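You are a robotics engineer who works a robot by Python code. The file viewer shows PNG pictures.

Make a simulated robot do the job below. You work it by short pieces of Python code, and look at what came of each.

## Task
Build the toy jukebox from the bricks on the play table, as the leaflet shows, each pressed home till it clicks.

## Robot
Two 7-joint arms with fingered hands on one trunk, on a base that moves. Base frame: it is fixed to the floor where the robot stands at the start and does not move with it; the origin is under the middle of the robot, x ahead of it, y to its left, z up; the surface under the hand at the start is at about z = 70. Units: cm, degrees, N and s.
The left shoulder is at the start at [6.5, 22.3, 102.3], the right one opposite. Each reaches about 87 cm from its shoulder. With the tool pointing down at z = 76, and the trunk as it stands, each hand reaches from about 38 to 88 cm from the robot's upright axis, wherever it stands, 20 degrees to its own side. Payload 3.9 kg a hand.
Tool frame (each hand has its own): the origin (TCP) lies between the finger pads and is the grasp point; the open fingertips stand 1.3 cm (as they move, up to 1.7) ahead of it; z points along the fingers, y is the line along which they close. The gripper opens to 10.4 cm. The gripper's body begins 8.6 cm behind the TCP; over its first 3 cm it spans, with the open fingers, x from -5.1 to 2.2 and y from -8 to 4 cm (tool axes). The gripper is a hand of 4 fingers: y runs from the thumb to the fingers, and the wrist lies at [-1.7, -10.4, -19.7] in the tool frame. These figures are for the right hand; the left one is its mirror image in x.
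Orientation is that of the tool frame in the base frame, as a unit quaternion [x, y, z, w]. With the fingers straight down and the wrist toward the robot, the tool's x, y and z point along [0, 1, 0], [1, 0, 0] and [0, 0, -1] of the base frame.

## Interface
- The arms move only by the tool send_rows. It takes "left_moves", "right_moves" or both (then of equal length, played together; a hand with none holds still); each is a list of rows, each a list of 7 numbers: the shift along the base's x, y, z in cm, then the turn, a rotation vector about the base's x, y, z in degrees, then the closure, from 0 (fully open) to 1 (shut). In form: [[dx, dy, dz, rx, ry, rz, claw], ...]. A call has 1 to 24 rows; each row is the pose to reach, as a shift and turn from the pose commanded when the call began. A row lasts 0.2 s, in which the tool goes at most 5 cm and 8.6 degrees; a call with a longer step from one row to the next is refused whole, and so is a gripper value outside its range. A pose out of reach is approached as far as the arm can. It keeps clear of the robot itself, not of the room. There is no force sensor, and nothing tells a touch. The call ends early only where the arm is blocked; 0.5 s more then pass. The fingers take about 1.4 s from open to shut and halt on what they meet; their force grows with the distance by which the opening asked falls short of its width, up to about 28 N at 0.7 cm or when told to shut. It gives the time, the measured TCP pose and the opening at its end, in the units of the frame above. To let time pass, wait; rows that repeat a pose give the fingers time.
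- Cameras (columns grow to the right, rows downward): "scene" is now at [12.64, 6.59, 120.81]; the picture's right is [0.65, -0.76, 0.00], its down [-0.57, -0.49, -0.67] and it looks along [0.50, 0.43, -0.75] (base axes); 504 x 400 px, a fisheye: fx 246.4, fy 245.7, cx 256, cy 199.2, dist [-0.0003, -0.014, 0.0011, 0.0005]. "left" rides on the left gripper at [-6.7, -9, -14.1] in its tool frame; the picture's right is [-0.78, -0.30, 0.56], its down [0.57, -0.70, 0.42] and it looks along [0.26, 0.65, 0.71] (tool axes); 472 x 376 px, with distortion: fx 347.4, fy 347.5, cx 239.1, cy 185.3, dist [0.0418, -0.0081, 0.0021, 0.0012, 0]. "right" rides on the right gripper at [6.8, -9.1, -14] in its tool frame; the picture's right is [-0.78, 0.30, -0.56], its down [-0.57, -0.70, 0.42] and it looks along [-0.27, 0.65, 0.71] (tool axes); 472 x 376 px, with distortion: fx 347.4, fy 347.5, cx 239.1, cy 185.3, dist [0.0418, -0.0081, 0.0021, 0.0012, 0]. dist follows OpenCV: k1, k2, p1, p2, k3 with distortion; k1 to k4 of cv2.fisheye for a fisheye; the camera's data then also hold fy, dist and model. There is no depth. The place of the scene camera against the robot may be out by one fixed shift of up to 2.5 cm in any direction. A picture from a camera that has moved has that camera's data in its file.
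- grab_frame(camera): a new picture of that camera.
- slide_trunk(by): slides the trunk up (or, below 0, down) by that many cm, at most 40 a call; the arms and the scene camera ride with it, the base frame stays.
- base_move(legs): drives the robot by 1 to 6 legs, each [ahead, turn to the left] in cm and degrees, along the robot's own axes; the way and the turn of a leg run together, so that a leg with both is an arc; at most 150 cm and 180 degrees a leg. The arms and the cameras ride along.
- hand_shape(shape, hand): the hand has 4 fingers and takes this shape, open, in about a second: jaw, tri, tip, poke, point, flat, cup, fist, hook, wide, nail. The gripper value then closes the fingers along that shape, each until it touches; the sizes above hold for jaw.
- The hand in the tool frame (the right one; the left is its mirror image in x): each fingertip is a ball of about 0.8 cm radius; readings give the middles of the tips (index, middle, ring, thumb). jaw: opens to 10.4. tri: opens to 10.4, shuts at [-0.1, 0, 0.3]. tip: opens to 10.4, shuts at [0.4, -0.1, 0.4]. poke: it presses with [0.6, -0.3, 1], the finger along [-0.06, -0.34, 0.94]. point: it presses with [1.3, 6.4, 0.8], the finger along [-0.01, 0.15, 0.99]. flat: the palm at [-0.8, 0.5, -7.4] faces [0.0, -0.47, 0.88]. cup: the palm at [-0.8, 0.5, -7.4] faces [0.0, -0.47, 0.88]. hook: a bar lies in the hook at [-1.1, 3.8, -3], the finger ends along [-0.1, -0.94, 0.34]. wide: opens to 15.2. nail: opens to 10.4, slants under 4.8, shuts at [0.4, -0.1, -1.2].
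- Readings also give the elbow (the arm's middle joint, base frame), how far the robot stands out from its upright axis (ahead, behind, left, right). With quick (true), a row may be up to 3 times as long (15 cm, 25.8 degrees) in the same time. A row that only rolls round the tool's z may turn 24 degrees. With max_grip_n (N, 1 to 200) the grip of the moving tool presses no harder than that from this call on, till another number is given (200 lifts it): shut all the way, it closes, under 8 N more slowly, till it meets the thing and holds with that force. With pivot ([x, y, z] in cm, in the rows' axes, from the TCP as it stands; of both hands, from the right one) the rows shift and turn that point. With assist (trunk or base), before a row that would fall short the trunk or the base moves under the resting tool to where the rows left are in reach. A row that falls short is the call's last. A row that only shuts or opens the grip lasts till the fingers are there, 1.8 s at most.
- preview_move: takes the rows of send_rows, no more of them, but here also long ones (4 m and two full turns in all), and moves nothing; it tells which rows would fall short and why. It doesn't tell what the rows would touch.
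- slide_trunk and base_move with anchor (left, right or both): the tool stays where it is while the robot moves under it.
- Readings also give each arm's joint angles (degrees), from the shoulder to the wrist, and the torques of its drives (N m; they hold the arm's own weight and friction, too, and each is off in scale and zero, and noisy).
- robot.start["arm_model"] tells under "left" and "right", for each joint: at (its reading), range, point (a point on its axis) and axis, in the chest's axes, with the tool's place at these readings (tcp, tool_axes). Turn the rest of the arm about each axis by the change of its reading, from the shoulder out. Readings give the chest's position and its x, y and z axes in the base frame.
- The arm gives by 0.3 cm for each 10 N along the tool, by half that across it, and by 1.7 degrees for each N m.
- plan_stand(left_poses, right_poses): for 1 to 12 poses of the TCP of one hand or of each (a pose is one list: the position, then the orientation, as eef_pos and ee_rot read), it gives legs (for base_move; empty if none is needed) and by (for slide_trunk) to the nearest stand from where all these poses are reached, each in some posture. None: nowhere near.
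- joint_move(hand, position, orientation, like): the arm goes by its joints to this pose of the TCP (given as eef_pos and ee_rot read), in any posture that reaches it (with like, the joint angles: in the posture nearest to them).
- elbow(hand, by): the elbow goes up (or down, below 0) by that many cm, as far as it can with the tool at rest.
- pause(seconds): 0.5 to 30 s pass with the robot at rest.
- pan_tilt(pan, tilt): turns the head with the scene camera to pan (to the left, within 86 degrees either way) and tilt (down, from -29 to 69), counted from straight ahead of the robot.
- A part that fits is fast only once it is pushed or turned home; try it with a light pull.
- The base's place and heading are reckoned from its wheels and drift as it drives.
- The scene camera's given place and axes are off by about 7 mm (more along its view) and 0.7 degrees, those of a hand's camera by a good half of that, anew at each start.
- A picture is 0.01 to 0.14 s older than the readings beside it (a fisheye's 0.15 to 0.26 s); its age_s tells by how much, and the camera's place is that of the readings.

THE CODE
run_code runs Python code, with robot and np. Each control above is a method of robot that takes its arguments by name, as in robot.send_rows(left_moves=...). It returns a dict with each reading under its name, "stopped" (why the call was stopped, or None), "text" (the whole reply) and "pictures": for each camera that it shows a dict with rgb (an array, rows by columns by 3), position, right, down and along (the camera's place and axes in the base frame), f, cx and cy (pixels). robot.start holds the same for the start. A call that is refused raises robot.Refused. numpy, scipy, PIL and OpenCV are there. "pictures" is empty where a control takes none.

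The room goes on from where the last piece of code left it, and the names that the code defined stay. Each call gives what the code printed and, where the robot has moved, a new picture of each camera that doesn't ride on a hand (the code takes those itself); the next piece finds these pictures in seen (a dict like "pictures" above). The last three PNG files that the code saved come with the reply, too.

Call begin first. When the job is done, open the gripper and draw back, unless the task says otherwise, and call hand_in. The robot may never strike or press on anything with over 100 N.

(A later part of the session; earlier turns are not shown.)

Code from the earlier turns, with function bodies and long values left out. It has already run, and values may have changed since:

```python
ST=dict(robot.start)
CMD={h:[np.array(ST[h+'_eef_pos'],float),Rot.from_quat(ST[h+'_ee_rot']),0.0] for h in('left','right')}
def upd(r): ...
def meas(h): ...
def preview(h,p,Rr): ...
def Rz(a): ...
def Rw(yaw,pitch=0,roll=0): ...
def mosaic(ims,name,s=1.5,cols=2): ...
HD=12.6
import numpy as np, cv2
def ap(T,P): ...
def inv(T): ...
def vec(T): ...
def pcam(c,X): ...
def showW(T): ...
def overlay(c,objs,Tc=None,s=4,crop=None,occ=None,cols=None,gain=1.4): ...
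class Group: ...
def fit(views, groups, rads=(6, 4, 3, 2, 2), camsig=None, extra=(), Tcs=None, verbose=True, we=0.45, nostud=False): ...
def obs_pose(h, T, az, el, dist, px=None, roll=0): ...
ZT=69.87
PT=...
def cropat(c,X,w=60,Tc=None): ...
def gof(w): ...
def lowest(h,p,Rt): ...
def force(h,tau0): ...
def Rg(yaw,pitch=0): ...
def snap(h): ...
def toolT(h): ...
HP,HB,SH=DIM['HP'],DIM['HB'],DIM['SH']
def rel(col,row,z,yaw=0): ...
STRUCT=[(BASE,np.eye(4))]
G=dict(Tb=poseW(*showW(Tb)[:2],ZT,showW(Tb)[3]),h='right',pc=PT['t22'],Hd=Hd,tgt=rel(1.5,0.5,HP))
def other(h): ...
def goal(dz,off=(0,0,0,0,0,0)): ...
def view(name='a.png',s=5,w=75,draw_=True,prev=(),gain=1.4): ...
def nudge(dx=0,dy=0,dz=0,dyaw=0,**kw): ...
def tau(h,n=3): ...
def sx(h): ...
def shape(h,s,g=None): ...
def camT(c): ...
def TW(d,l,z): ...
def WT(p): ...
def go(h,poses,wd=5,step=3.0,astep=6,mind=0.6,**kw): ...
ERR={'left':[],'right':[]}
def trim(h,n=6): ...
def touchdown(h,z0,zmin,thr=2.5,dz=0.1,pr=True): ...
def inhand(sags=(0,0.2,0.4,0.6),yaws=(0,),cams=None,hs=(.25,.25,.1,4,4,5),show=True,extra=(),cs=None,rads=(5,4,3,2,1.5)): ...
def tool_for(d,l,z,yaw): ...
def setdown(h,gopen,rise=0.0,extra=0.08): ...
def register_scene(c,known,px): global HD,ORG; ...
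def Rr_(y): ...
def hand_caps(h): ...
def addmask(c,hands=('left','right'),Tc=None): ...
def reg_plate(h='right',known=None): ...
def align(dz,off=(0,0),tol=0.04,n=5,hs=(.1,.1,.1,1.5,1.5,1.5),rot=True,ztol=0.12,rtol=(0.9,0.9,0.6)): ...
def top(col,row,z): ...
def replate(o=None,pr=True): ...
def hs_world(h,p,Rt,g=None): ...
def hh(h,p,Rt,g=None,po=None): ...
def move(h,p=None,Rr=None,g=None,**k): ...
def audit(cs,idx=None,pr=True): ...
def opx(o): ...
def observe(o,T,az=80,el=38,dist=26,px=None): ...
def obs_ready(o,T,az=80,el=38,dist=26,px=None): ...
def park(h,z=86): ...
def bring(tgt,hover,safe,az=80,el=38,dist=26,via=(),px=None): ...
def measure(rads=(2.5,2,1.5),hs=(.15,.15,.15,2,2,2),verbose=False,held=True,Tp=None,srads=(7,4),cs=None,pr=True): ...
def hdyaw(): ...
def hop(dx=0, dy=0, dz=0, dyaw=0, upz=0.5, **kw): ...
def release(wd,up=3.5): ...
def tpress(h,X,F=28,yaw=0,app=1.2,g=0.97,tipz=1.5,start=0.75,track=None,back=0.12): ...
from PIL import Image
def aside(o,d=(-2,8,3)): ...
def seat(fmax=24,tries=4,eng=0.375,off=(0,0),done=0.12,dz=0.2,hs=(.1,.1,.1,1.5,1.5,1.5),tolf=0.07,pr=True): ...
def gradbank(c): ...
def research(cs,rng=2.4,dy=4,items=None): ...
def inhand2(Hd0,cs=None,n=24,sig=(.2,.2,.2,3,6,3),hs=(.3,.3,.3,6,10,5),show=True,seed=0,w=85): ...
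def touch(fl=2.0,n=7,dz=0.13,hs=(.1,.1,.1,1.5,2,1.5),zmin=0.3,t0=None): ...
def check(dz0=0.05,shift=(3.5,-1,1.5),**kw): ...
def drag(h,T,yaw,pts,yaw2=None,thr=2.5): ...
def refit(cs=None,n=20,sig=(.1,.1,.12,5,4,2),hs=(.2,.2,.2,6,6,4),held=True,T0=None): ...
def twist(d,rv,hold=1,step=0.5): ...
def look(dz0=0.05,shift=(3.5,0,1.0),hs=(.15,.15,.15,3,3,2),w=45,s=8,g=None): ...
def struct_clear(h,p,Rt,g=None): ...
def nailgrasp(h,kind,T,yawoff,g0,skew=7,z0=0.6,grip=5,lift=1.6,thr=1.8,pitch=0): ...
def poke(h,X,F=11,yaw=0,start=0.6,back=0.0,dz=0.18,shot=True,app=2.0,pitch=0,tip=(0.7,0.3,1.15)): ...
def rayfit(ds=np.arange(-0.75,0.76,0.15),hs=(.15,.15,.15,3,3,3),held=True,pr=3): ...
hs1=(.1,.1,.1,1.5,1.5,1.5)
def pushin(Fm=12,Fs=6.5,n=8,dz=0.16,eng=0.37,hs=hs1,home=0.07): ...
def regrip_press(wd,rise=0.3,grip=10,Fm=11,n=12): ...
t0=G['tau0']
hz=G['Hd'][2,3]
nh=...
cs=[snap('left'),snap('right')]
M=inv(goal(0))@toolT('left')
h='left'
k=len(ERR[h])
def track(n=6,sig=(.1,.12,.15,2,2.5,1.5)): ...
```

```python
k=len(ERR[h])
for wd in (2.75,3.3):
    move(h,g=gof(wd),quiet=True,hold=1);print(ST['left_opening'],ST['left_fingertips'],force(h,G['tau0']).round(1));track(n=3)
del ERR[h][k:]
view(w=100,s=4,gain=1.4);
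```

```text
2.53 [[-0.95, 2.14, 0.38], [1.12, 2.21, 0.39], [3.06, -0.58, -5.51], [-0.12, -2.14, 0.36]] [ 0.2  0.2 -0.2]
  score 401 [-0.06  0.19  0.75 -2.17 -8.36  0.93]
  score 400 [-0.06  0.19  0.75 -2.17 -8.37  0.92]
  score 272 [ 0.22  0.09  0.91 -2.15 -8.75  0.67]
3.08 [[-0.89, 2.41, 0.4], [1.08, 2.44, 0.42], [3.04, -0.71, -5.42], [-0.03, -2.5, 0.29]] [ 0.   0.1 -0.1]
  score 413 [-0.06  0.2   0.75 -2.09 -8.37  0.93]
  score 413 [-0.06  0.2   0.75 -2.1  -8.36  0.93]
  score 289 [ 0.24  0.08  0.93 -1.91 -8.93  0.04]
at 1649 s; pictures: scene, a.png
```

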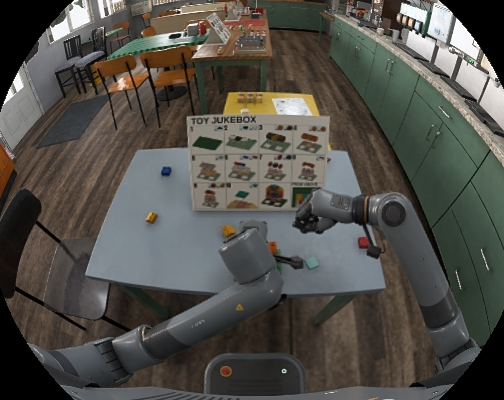

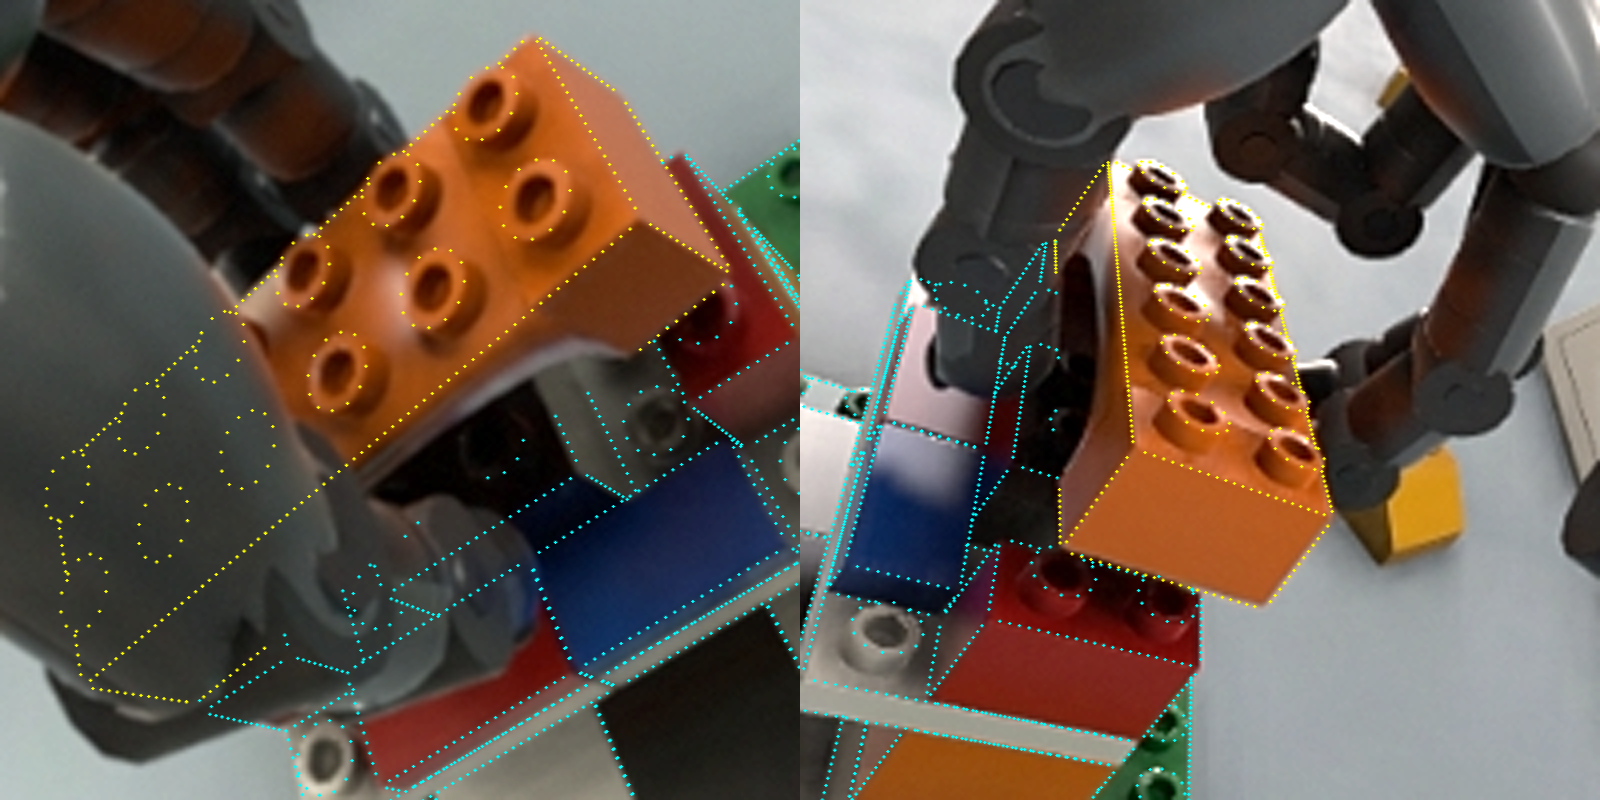

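```python
k=len(ERR[h])
move(h,g=gof(5.2),quiet=True,hold=1,max_grip_n=200);del ERR[h][k:]
move(h,CMD[h][0]+[0,0,4.6],quiet=True,step=0.8)
move(h,CMD[h][0]+Rz(HD).apply([-1,5.5,1.0]),quiet=True,hold=1)
track(n=3);ims=view(name=None,w=110,s=4,gain=1.4,draw_=False);mosaic(ims,'a.png',1,2)
cs=G['cs'];out={}
for i in (10,11,14,15,16):
    gs=Group([s for j,s in enumerate(STRUCT) if j!=i],G['Tb'],[.3,.3,0,0,0,1]);gp=Group([(STRUCT[i][0],np.eye(4))],G['Tb']@STRUCT[i][1],[.1,.1,.2,3,3,1])
    r=fit(cs,[gs,gp],rads=(4,3,2,1.5),camsig=[.08,.08,.08,.2,.2,.2],verbose=False,extra=[(G['pc'],G['Tp'])]);print(i,vec(inv(gs.T@STRUCT[i][1])@gp.T),[(j[2],j[5]) for j in r['info'] if j[1]==1])
```

```text
score 567 [-0.02  0.19  0.77 -1.7  -8.45  0.84]
  score 566 [-0.02  0.19  0.77 -1.72 -8.44  0.85]
  score 565 [-0.02  0.19  0.77 -1.73 -8.44  0.85]
10 [-0.03  0.01  0.    0.31 -0.27 -0.3 ] [(96, 1), (75, 1)]
11 [-0.    0.    0.03  0.56  0.57  0.22] [(71, 2), (110, 1)]
14 [-0.01  0.01  0.    0.01  0.14  0.53] [(52, 0), (110, 0)]
15 [ 0.03  0.02  0.15  0.13 -3.91 -0.23] [(50, 0), (45, 0)]
16 [-0.01 -0.02  0.   -0.26 -0.8  -0.06] [(12, 0), (43, 0)]
at 1653 s; pictures: scene, a.png
```

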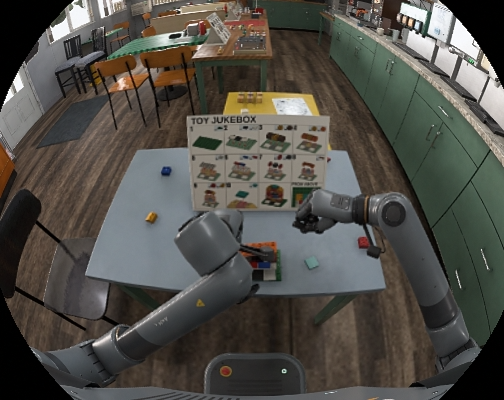

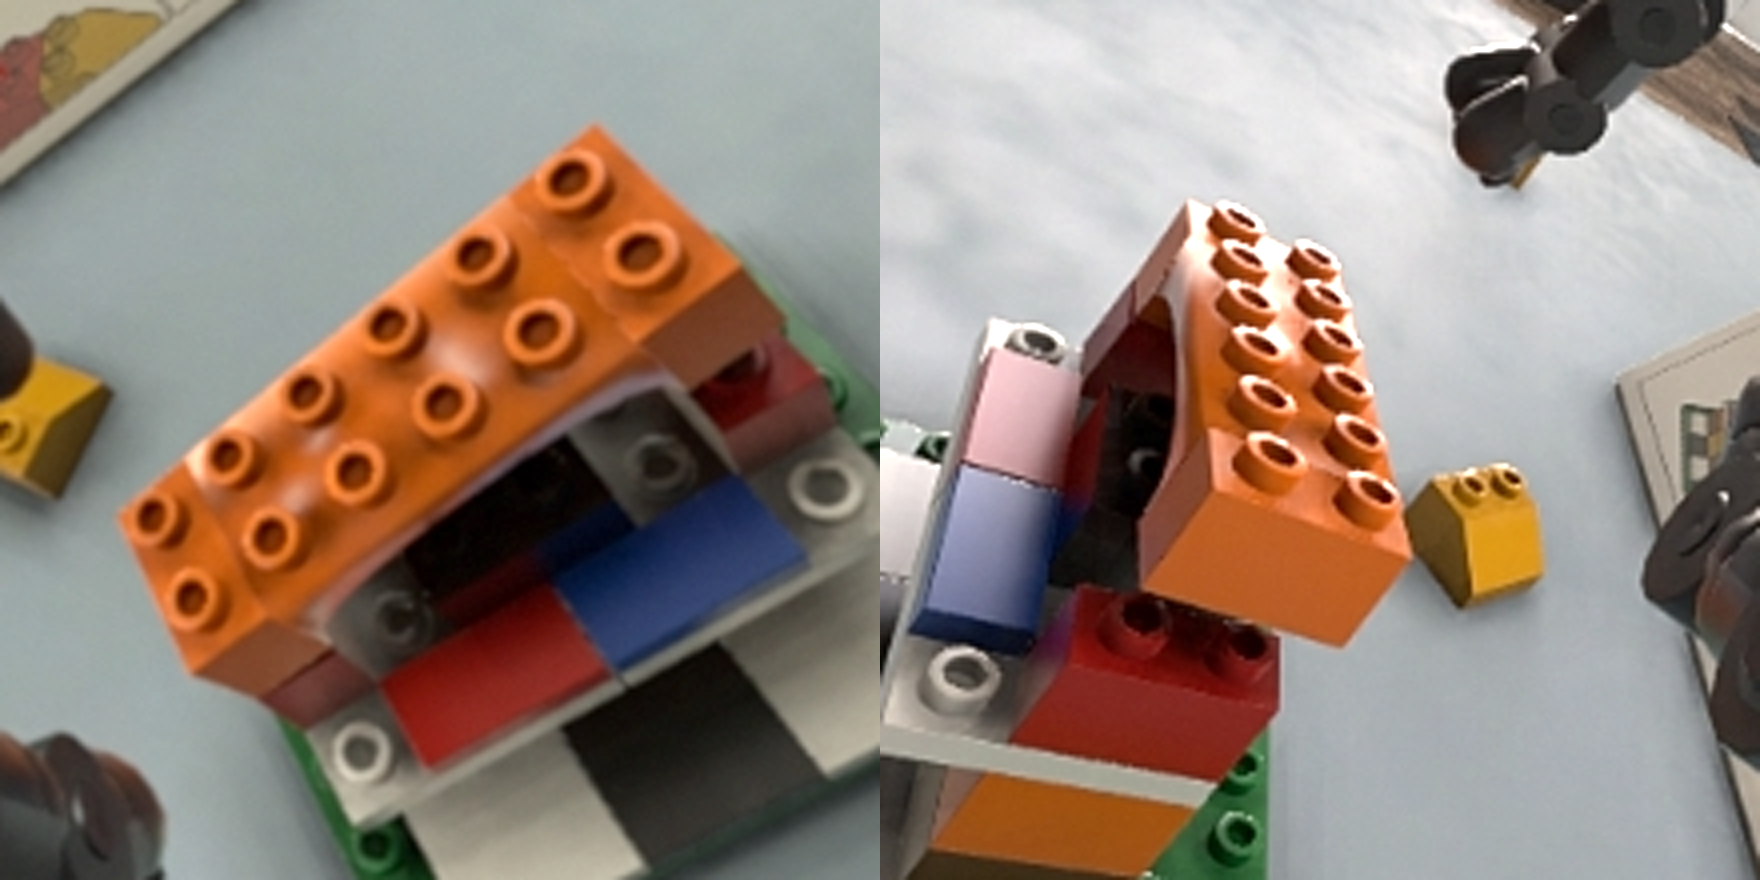

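```python
Tarch=G['Tp'].copy()
move('left',CMD['left'][0]+Rz(HD).apply([0,6,1.0]),quiet=True);shape('left','fist',1)
Xl=ap(G['Tb'],top(2,2.5,6.5))
p,Ro,x=obs_pose('left',Xl,35,12,21,px=(350,200));print(WT(p),x,lowest('left',p,Ro)-ZT,struct_clear('left',p,Ro),preview('left',p,Ro)[:40])
assert struct_clear('left',p,Ro)>3
move('left',p+Rz(HD).apply([0,2,3]),Ro,quiet=True);move('left',p,quiet=True,hold=1)
c=snap('left');mosaic([overlay(c,[],s=6,crop=cropat(c,Xl+[0,0,0.3],105),gain=1.5)],'g.png',1,1);print(ST['left_joint angles'])
G['Tp']=Tarch;track(n=3);cs=G['cs']
for i in (10,11,14,15,16):
    gs=Group([s for j,s in enumerate(STRUCT) if j!=i],G['Tb'],[.3,.3,0,0,0,1]);gp=Group([(STRUCT[i][0],np.eye(4))],G['Tb']@STRUCT[i][1],[.1,.1,.2,3,3,1])
    r=fit(cs,[gs,gp],rads=(4,3,2,1.5),camsig=[.08,.08,.08,.2,.2,.2],verbose=False,extra=[(G['pc'],G['Tp'])]);print(i,vec(inv(gs.T@STRUCT[i][1])@gp.T),[(j[2],j[5]) for j in r['info'] if j[1]==1])
```

```text
[45.08 13.32 78.05] [-37.31  48.12] 4.97545117543379 3.5028124276469255 every row is in reach
left fingertips at
[-22.8, 28.9, -30.5, 108.1, -21.5, 13.6, 33.3]
  score 421 [-0.01  0.18  0.8  -2.32 -8.5   0.82]
  score 409 [-0.01  0.17  0.81 -2.36 -8.48  0.8 ]
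  score 171 [ 0.31 -0.21  0.89 -4.07 -6.8  -2.61]
10 [ 0.01  0.01  0.01 -0.03 -0.08 -0.12] [(149, 0), (68, 1)]
11 [0.   0.01 0.02 0.5  0.11 0.01] [(45, 0), (114, 1)]
14 [ 0.02  0.01  0.03 -0.36  0.21  0.47] [(64, 2), (111, 1)]
15 [-0.   -0.02  0.11 -0.77 -2.52  0.08] [(99, 0), (45, 0)]
16 [-0.01 -0.03  0.01 -0.53 -0.63 -0.22] [(36, 0), (43, 0)]
at 1659 s; pictures: scene, g.png
```

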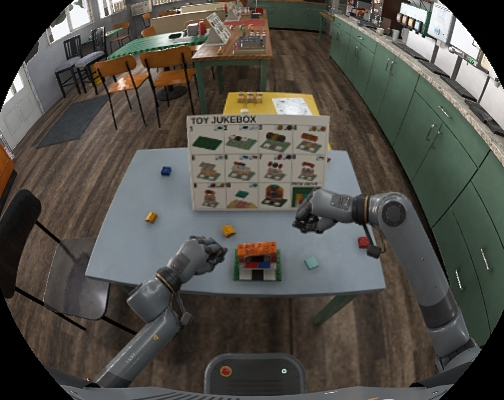

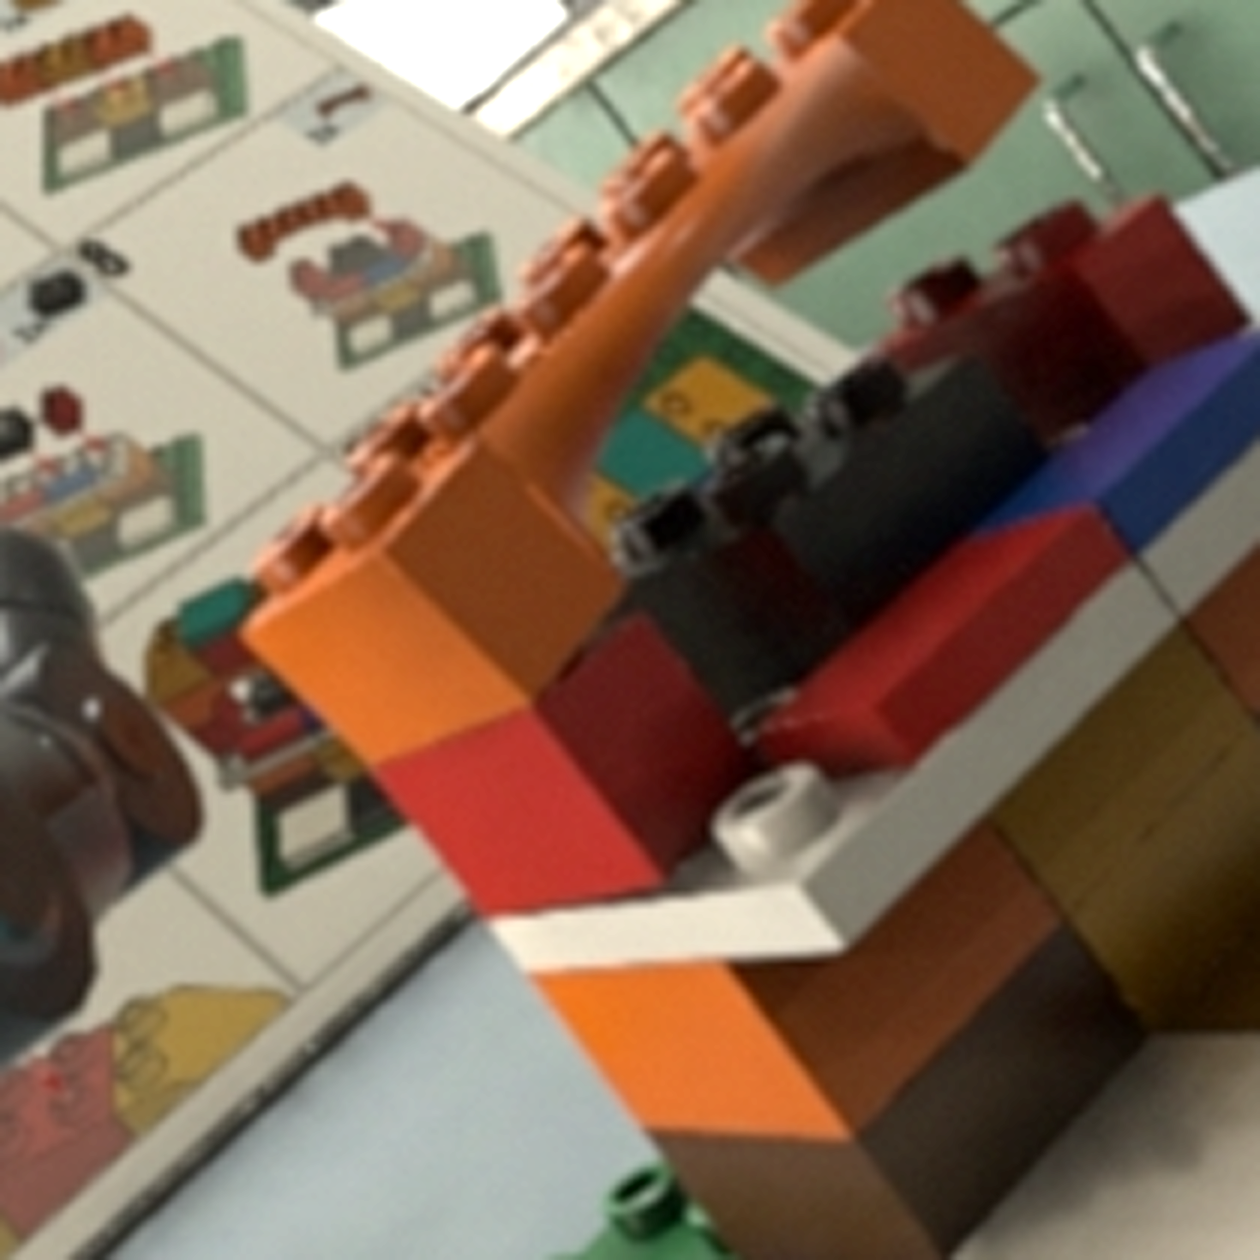

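```python
h='left'
move(h,CMD[h][0]+Rz(HD).apply([0,4,6]),quiet=True)
go(h,[(TW(45,14,ZT+15),Rg(-5,0))],wd=3)
shape(h,'poke');upd(robot.pause(seconds=0.6));print(ST['left_fingertips'],ST['left_joint angles'])
G['Tp']=Tarch
def poke_start(h,Xw,yaw=0,start=0.9,tip=(0.7,0.15,1.15)):
    Rt=Rg(showW(G['Tb'])[3]+yaw,0);p=np.array(Xw)-Rt.apply([tip[0]*sx(h),tip[1],tip[2]])
    assert move(h,p+[0,0,3.0],Rt,quiet=True,step=1.5,hold=1);move(h,p+[0,0,2.2],quiet=True,hold=1);move(h,p+[0,0,start+0.5],quiet=True,step=0.6,hold=1);trim(h,3)
    move(h,p+[0,0,start],quiet=True,step=0.5,hold=1);G['tau0']=tau(h,1);G['pk']=p;return p
def tr1(hs=(.2,.2,.3,3,4,2)):
    cs=[snap(G['h']),snap(other(G['h']))];return measure(cs=cs,Tp=G['Tp'],held=False,pr=False,hs=hs,rads=(5,3.5,2.5,1.5))
p=poke_start(h,ap(Tarch,[-3.2,-0.1,HB]))
print(tr1());view(w=100,s=4,gain=1.4);
```

```text
preview: every row is in reach
left at [45.15 13.95 84.92] q [  9.  36. -45. 133.   3. -87.  53.] elbow [13. 42. 93.] min clear 20.7 arm clear 19.1
[[-0.6, -1.08, -0.07], [1.13, -0.29, -4.45], [3.02, -0.67, -5.38], [-1.67, -0.23, -3.35]] [9.0, 35.8, -44.6, 132.6, 3.1, -86.8, 53.0]
[-0.02  0.19  0.76 -1.75 -8.47  0.85]
at 1670 s; pictures: scene, a.png
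```

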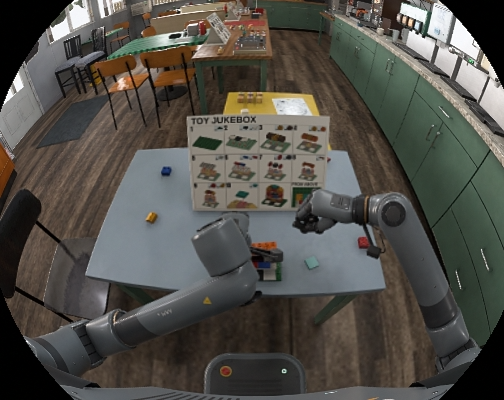

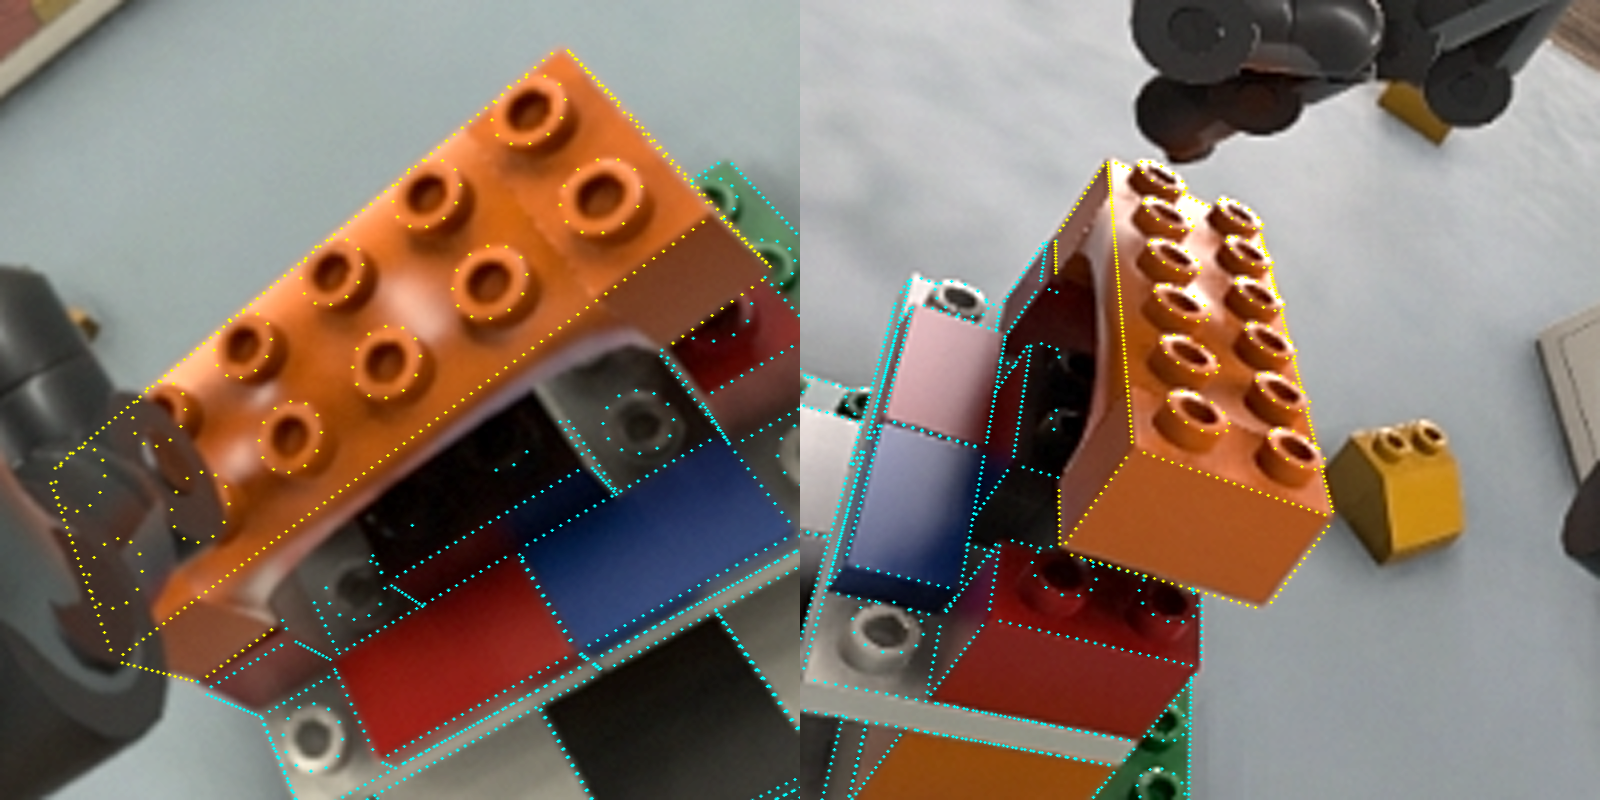

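```python
ft=np.array(ST['left_fingertips']);print(ft,CMD['left'][2],ST['left_opening'])
print('tip in arch frame',ap(inv(G['Tp'])@toolT('left'),ft[:1]))
upd(robot.pause(seconds=1.5));ft=np.array(ST['left_fingertips']);print(ft[0])
c=snap('right');X=ap(toolT('left'),ft[0]);x=ap(inv(camT(c)),X[None]);u=pcam(c,x)[0];rr=0.8*c['f']/x[0,2]
im=cv2.resize(c['rgb'],None,fx=6,fy=6,interpolation=cv2.INTER_CUBIC);cv2.circle(im,(int(u[0]*6+3),int(u[1]*6+3)),int(rr*6),(255,255,0),1)
a,b=int(u[0]*6),int(u[1]*6);Image.fromarray(im[max(0,b-400):b+400,max(0,a-400):a+400]).save('g.png')
```

```text
[[-0.62 -1.1  -0.22]
 [ 1.13 -0.29 -4.45]
 [ 3.02 -0.67 -5.38]
 [-1.68 -0.16 -3.5 ]] 0.0 0.0
tip in arch frame [[-2.78 -1.4   4.1 ]]
[-0.62 -1.1  -0.22]
at 1672 s; pictures: scene, g.png
```

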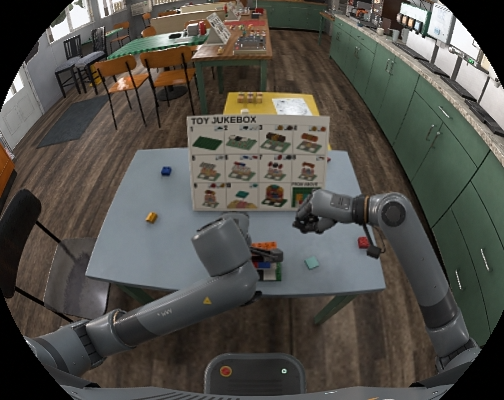

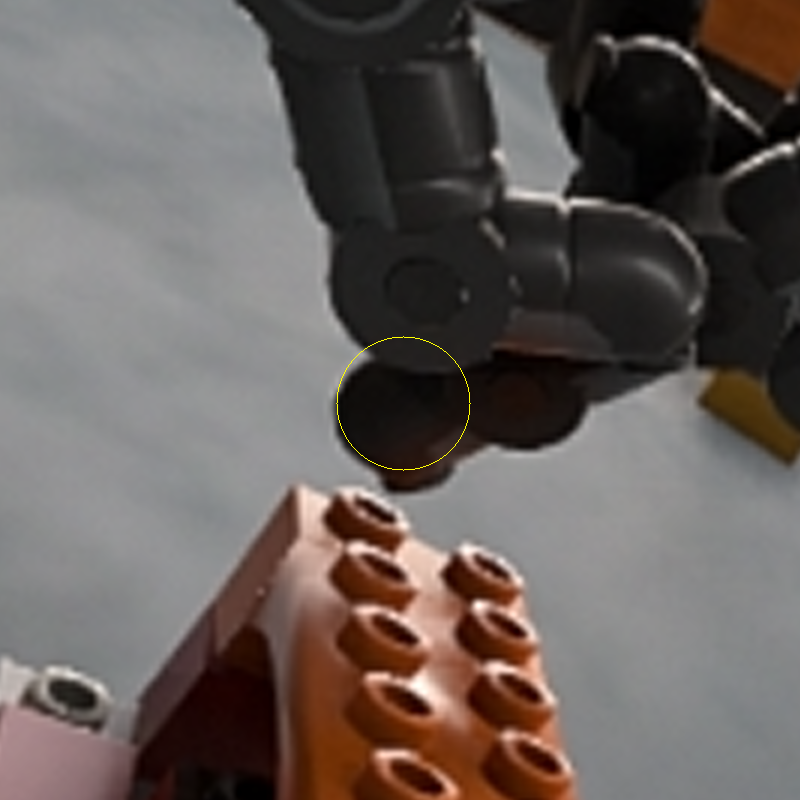

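```python
h='left';move(h,CMD[h][0]+Rz(HD).apply([0,1.5,3.5]),quiet=True)
print('hh open',hh(h,*CMD[h][:2],0.0))
shape(h,'point');print(ST['left_fingertips']);shape(h,'poke');upd(robot.pause(seconds=1.0));print(ST['left_fingertips'])
```

```text
hh open 11.206028047819354
[[-1.3, 6.44, -0.11], [1.09, -0.71, -5.35], [3.03, -1.06, -5.56], [-2.03, 3.32, -2.72]]
[[-0.56, -1.05, -0.11], [1.05, -0.43, -4.61], [2.99, -0.71, -5.37], [-1.63, -0.19, -3.51]]
at 1676 s; pictures: scene
```

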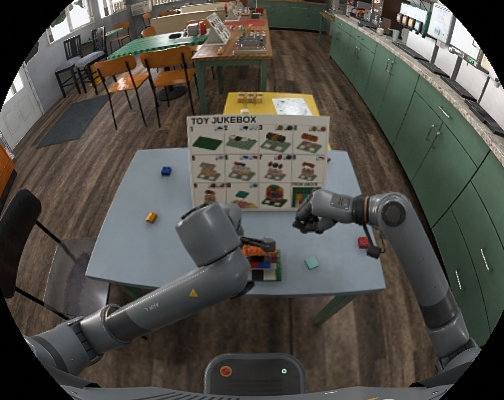

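```python
def vstart(h,Xw,wd=2.2,pitch=2.0,yaw=0,start=1.55,roll=0):
    # Xw: world point on the top face, midway between the two edges to be straddled
    if ST[h+'_shape']!='tri': shape(h,'tri')
    move(h,g=gof(wd),quiet=True,hold=2,max_grip_n=200);ft=np.array(ST[h+'_fingertips']);print('tips',ft[[0,1,3]],ST[h+'_opening'])
    mid=((ft[0]+ft[1])/2+ft[3])/2;Rt=Rw(HD+showW(G['Tb'])[3]+yaw,pitch,roll);p=np.array(Xw)-Rt.apply([0,mid[1]+0.03,0])
    assert move(h,p+[0,0,3.6],Rt,quiet=True,step=1.5,hold=1);move(h,p+[0,0,2.8],quiet=True,hold=1);move(h,p+[0,0,start+0.5],quiet=True,step=0.6,hold=1);trim(h,3)
    move(h,p+[0,0,start],quiet=True,step=0.5,hold=1);G['tau0']=tau(h,1);G['pk']=p
def vpress(Fm,n=12,dz=0.17,stop=None,track=True):
    h=G['h'];k=len(ERR[h])
    for i in range(n):
        move(h,CMD[h][0]-[0,0,dz],quiet=True,hold=1,step=0.3);F=force(h,G['tau0']);e=tr1() if track else None
        print('  v %.2f'%(meas(h)[0][2]-G['pk'][2]),e,F.round(1),ST[h+'_opening'])
        if F[2]<-Fm or (stop and stop(e,F)): break
    del ERR[h][k:];return e
vstart('left',ap(G['Tp'],[-3.3,0,HB]))
e=vpress(4.5,n=8)
view(w=100,s=4,gain=1.4);
```

```text
tips [[-0.84  1.82  0.29]
 [ 1.08  1.84  0.42]
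 [ 0.05 -1.89  0.24]] 2.17
  v 1.36 [-0.02  0.19  0.75 -1.85 -8.59  0.9 ] [ 0.6 -0.3 -0.7] 2.27
  v 1.34 [ 0.    0.16  0.58 -1.72 -6.1   0.63] [-0.8  0.4 -0.3] 2.29
  v 1.19 [-0.    0.16  0.52 -1.53 -5.43  0.61] [-0.1  0.4 -1.4] 2.3
  v 1.01 [ 0.24  0.03  0.5  -2.67 -8.19  0.21] [ 0.5  0.4 -2.9] 2.06
  v 1.01 [-0.01  0.12  0.24  0.25 -1.91  0.22] [ 1.2  0.6 -4.8] 2.35
at 1686 s; pictures: scene, a.png
```

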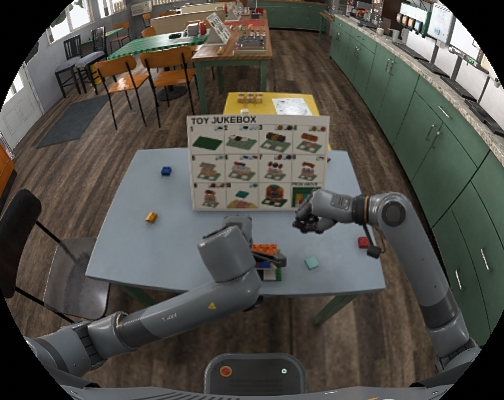

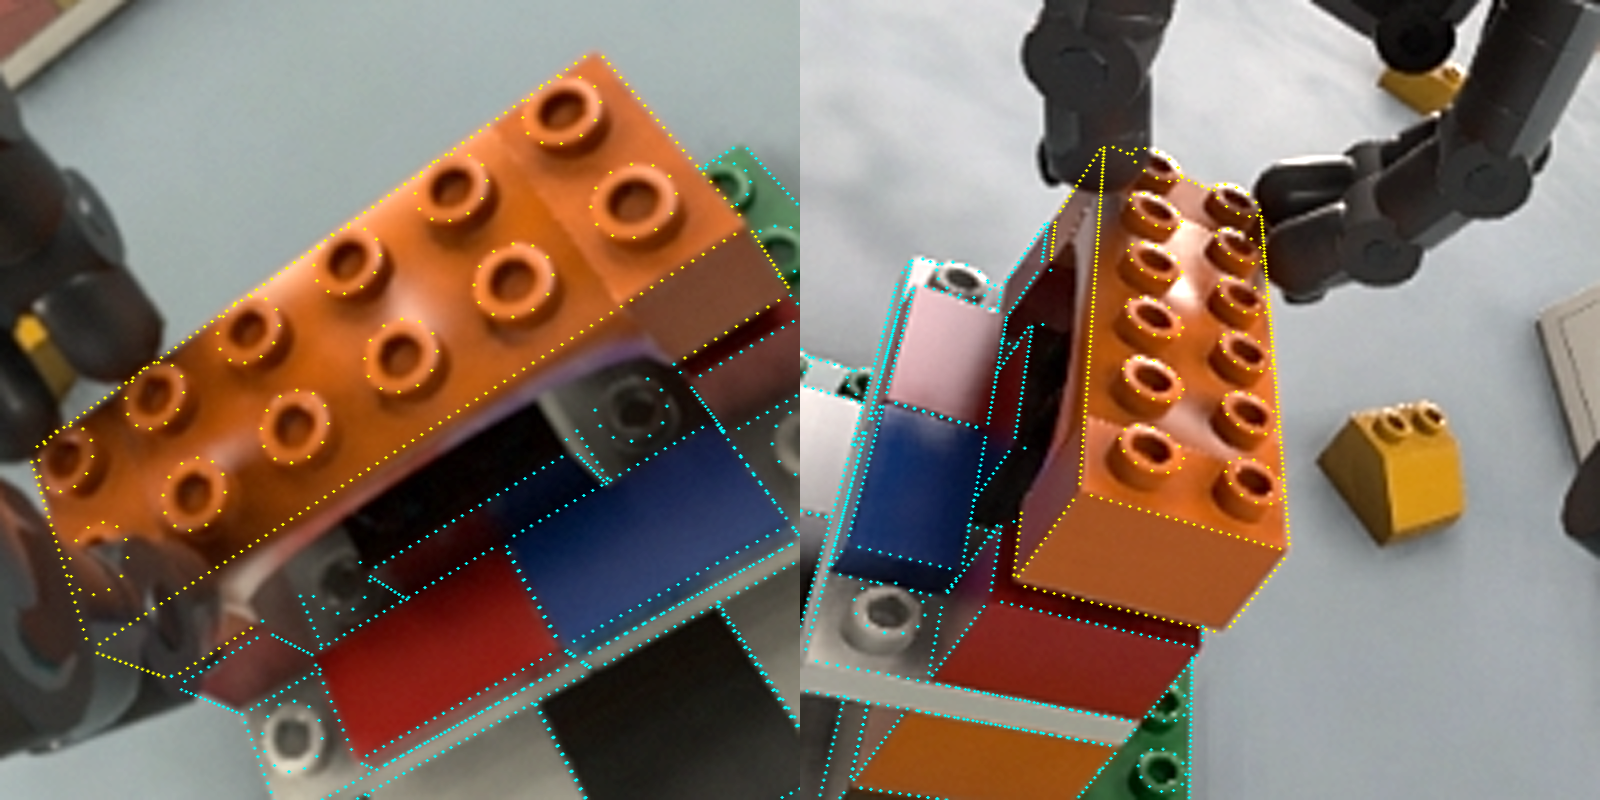

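```python
e=vpress(12,n=8)
view(w=100,s=4,gain=1.4);
```

```text
v 0.80 [-0.    0.1   0.2  -0.59 -2.41  0.5 ] [ 1.1 -0.  -7. ] 2.06
  v 0.73 [-0.01  0.04  0.14  0.59 -2.13  0.09] [ 2.5 -0.8 -9.2] 2.16
  v 0.70 [-0.    0.04  0.14  0.63 -2.13  0.08] [  2.6   0.2 -11.9] 2.2
  v 0.68 [ 0.    0.04  0.14  0.67 -2.13  0.1 ] [  2.5   0.4 -13.8] 2.2
at 1689 s; pictures: scene, a.png
```

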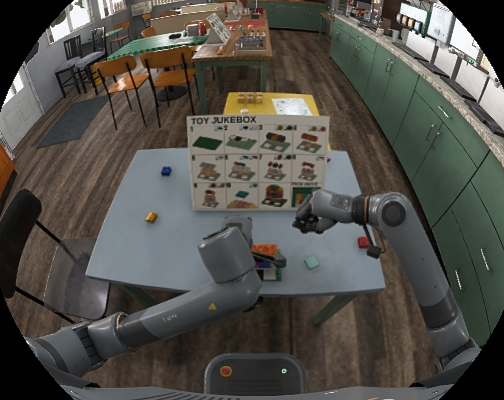

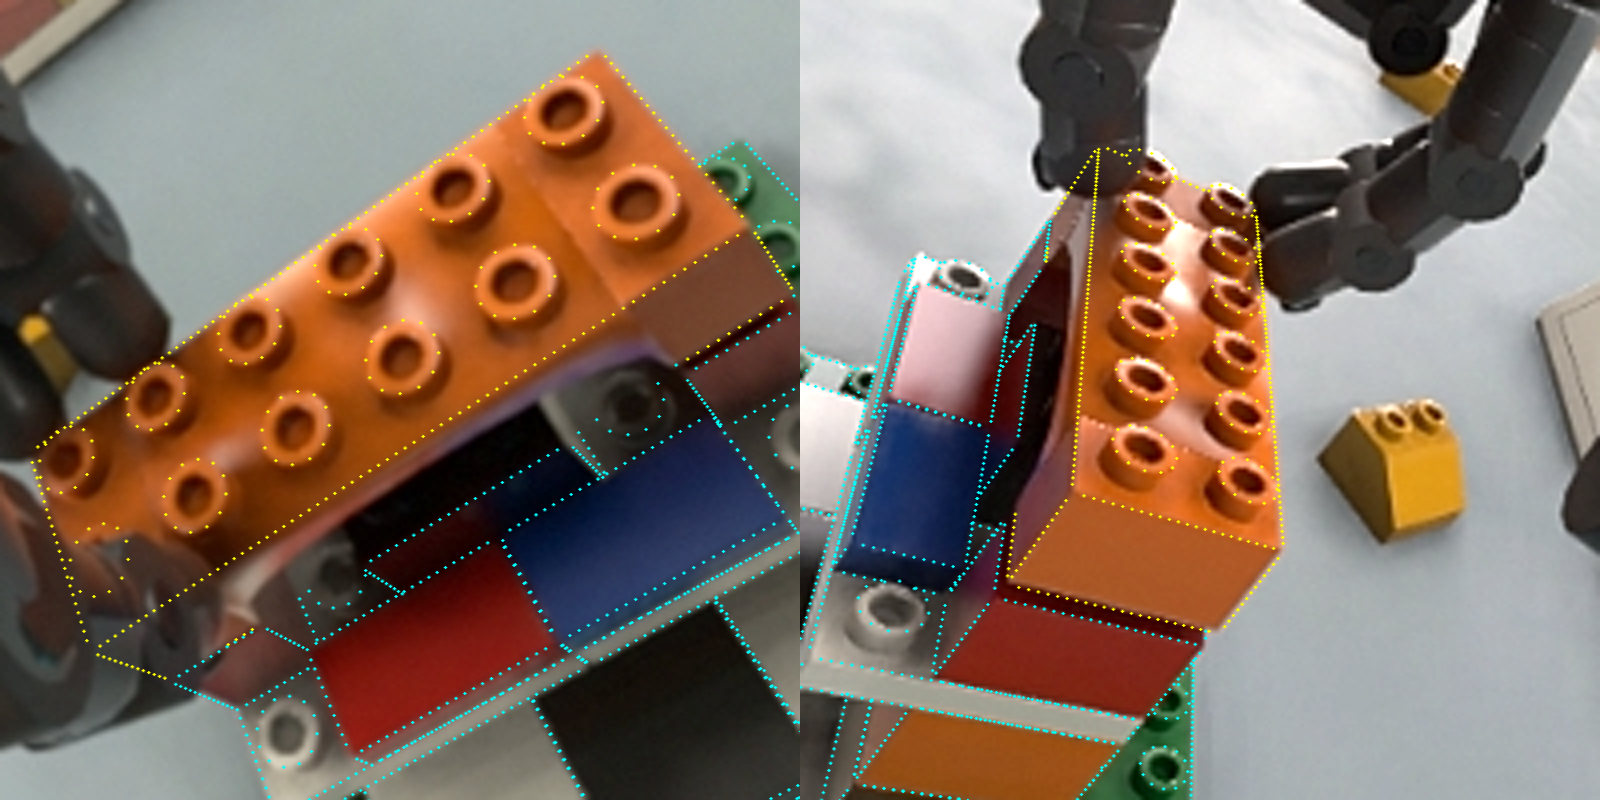

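```python
h='left';k=len(ERR[h])
move(h,G['pk']+[0,0,1.2],quiet=True,step=0.3,hold=1);move(h,G['pk']+[0,0,3.2],quiet=True,step=0.8);del ERR[h][k:]
print(tr1())
aside('right',(0,2.5,0.5))
vstart('left',ap(G['Tp'],[3.3,0,HB]),pitch=1.5)
print('hh',hh(h,*CMD[h][:2]))
e=vpress(14,n=14)
view(w=100,s=4,gain=1.4);
```

```text
[-0.    0.04  0.15  0.65 -2.02  0.05]
tips [[-0.85  1.92  0.38]
 [ 1.08  1.89  0.35]
 [ 0.06 -1.99  0.29]] 2.09
hh 4.616618912416655
  v 1.32 [-0.02  0.04  0.15  0.49 -1.99 -0.09] [ 0.9 -0.1 -0.9] 2.09
  v 1.16 [-0.01  0.03  0.16  0.53 -2.15 -0.15] [ 0.   0.5 -1.2] 2.1
  v 1.20 [-0.02  0.04  0.15  0.59 -1.9  -0.07] [ 0.8  0.2 -3.1] 2.38
  v 1.19 [-0.02  0.04  0.15  0.5  -1.71 -0.03] [-0.  -0.2 -4.2] 2.15
  v 0.94 [-0.01  0.03  0.11  1.03 -1.16 -0.15] [ 0.7 -0.2 -6.6] 2.1
  v 0.83 [-0.01  0.03  0.01  1.47  0.18 -0.07] [ 0.7  0.7 -6.7] 2.16
  v 0.80 [-0.01  0.03  0.01  1.43  0.23 -0.08] [ 1.3  0.9 -8.5] 2.27
  v 0.75 [-0.01  0.03 -0.01  0.78  0.34 -0.1 ] [  0.    0.9 -10.7] 2.23
  v 0.71 [-0.01  0.03 -0.01  0.8   0.35 -0.11] [  0.8   0.3 -13.3] 2.4
  v 0.74 [-0.02  0.03 -0.01  0.87  0.34 -0.14] [  4.   -1.  -18.3] 1.93
at 1704 s; pictures: scene, a.png
```

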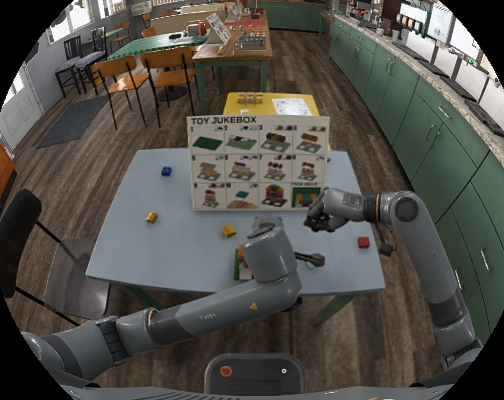

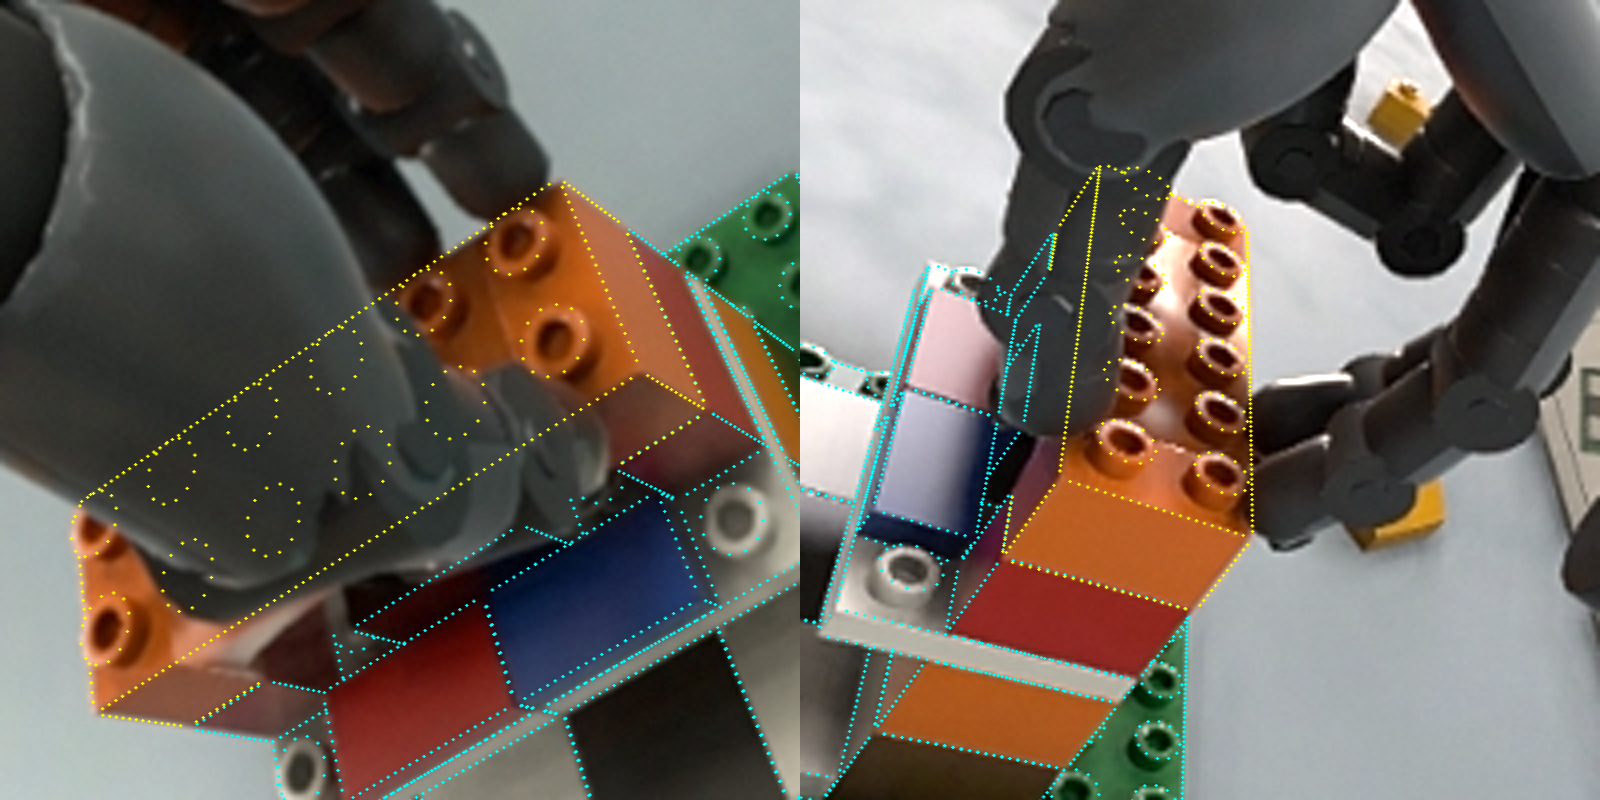

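```python
h='left';k=len(ERR[h])
move(h,G['pk']+[0,0,1.2],quiet=True,step=0.3,hold=1);move(h,G['pk']+[0,0,3.2],quiet=True,step=0.8);del ERR[h][k:]
print(tr1())
vstart('left',ap(G['Tp'],[-3.4,0,HB]),pitch=1.5,start=1.4)
e=vpress(14,n=14)
k=len(ERR[h]);move(h,G['pk']+[0,0,1.2],quiet=True,step=0.3,hold=1);move(h,G['pk']+[0,0,3.6],quiet=True,step=0.8);del ERR[h][k:]
print(tr1())
STRUCT.append((PT['arch'],rel(3.5,2.5,2*HP+3*HB)))
move('left',CMD['left'][0]+Rz(HD).apply([0,9,1.0]),quiet=True);shape('left','fist',1)
Xl=ap(G['Tb'],top(2.3,2.5,6.3))
p,Ro,x=obs_pose('left',Xl,38,12,22,px=(350,200));print(WT(p),x,lowest('left',p,Ro)-ZT,struct_clear('left',p,Ro),preview('left',p,Ro)[:40])
assert struct_clear('left',p,Ro)>3
move('left',p+Rz(HD).apply([0,2,3]),Ro,quiet=True);move('left',p,quiet=True,hold=1)
cs=[snap('left'),snap('right')];research(cs,rng=0.8,dy=2);audit(cs,list(range(10,18)))
c=cs[0];mosaic([overlay(c,[],s=6,crop=cropat(c,Xl+[0,0,0.3],105),gain=1.5)],'g.png',1,1)
```

```text
[-0.02  0.02 -0.01  0.76  0.55 -0.07]
tips [[-0.79  1.86  0.42]
 [ 1.08  1.93  0.47]
 [ 0.01 -1.98  0.36]] 2.29
  v 1.25 [-0.    0.03 -0.03  0.91  0.15  0.02] [-0.3  0.1 -0.2] 2.29
  v 1.15 [ 0.    0.03 -0.02  0.85  0.17  0.03] [-1.2 -0.1 -0.3] 2.3
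  v 1.10 [ 0.01  0.02 -0.03  0.82  0.14 -0.  ] [-0.2 -0.6 -3.1] 2.21
  v 1.05 [ 0.    0.02 -0.03  0.79  0.14  0.  ] [-0.5 -0.6 -5.2] 2.21
  v 1.01 [ 0.    0.02 -0.03  0.87  0.07  0.04] [-1.4  0.7 -7.3] 2.24
  v 0.89 [-0.    0.03 -0.03  0.87  0.05  0.01] [ -0.1  -0.7 -10.4] 2.29
  v 0.87 [-0.    0.03 -0.03  0.83  0.06  0.06] [  0.6   0.  -12.7] 2.32
  v 0.86 [-0.    0.02 -0.03  0.86  0.08  0.07] [  1.7  -0.4 -15.3] 2.31
[ 0.    0.02 -0.02  0.86  0.14 -0.02]
[44.88 13.45 78.06] [-40.31  48.12] 4.9833628662444625 2.667674860347078 every row is in reach
left fingertips at
Traceback (most recent call last):
  File "code218", line 13, in <module>
    assert struct_clear('left',p,Ro)>3
           ^^^^^^^^^^^^^^^^^^^^^^^^^^^
AssertionError
at 1722 s; pictures: scene
```

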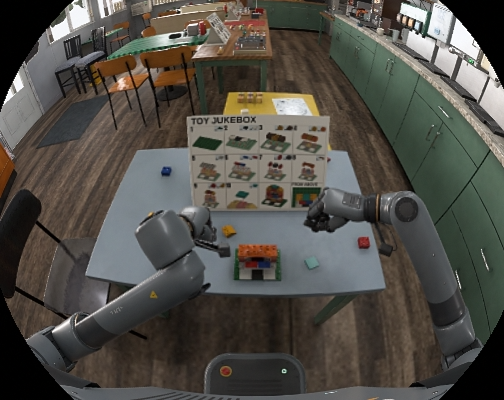

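```python
p,Ro,x=obs_pose('left',Xl,38,12,23,px=(362,200));print(WT(p),x,lowest('left',p,Ro)-ZT,struct_clear('left',p,Ro))
assert struct_clear('left',p,Ro)>3 and lowest('left',p,Ro)-ZT>3.5
move('left',p+Rz(HD).apply([0,2,3]),Ro,quiet=True);move('left',p,quiet=True,hold=1)
cs=[snap('left'),snap('right')];research(cs,rng=0.8,dy=2);audit(cs,list(range(10,18)))
c=cs[0];mosaic([overlay(c,[],s=6,crop=cropat(c,Xl+[0,0,0.3],100),gain=1.5)],'g.png',1,1)
```

```text
[44.28 14.47 78.56] [-38.81  49.12] 5.407858305072082 3.824117516872473
plate [44.83  3.65 -0.8 ] was [44.75  3.68 -0.85] score 4.25 [(1204, 0.8, 6), (1192, 0.86, 20)]
10 plate [ 0.01  0.    0.01  0.02 -0.16 -0.39] [(149, 0), (69, 1)]
11 plate [-0.01  0.    0.01  0.24  0.15  0.32] [(56, 0), (140, 1)]
12 tile [-0.02  0.   -0.02 -0.78 -0.4  -0.04] [(88, 0), (96, 0)]
13 tile [-0.02 -0.01 -0.02 -0.53  0.27  0.39] [(95, 0), (77, 0)]
14 brick [-0.   -0.    0.02 -0.16 -0.02  0.23] [(31, 0), (99, 0)]
15 brick [-0.   -0.01  0.01 -0.45 -0.04 -0.28] [(94, 0), (36, 0)]
16 brick [-0.02 -0.01 -0.   -0.1   0.12 -0.14] [(25, 0), (40, 0)]
17 arch [-0.    0.01 -0.    0.5   0.25 -0.08] [(105, 3), (236, 12)]
at 1726 s; pictures: scene, g.png
```

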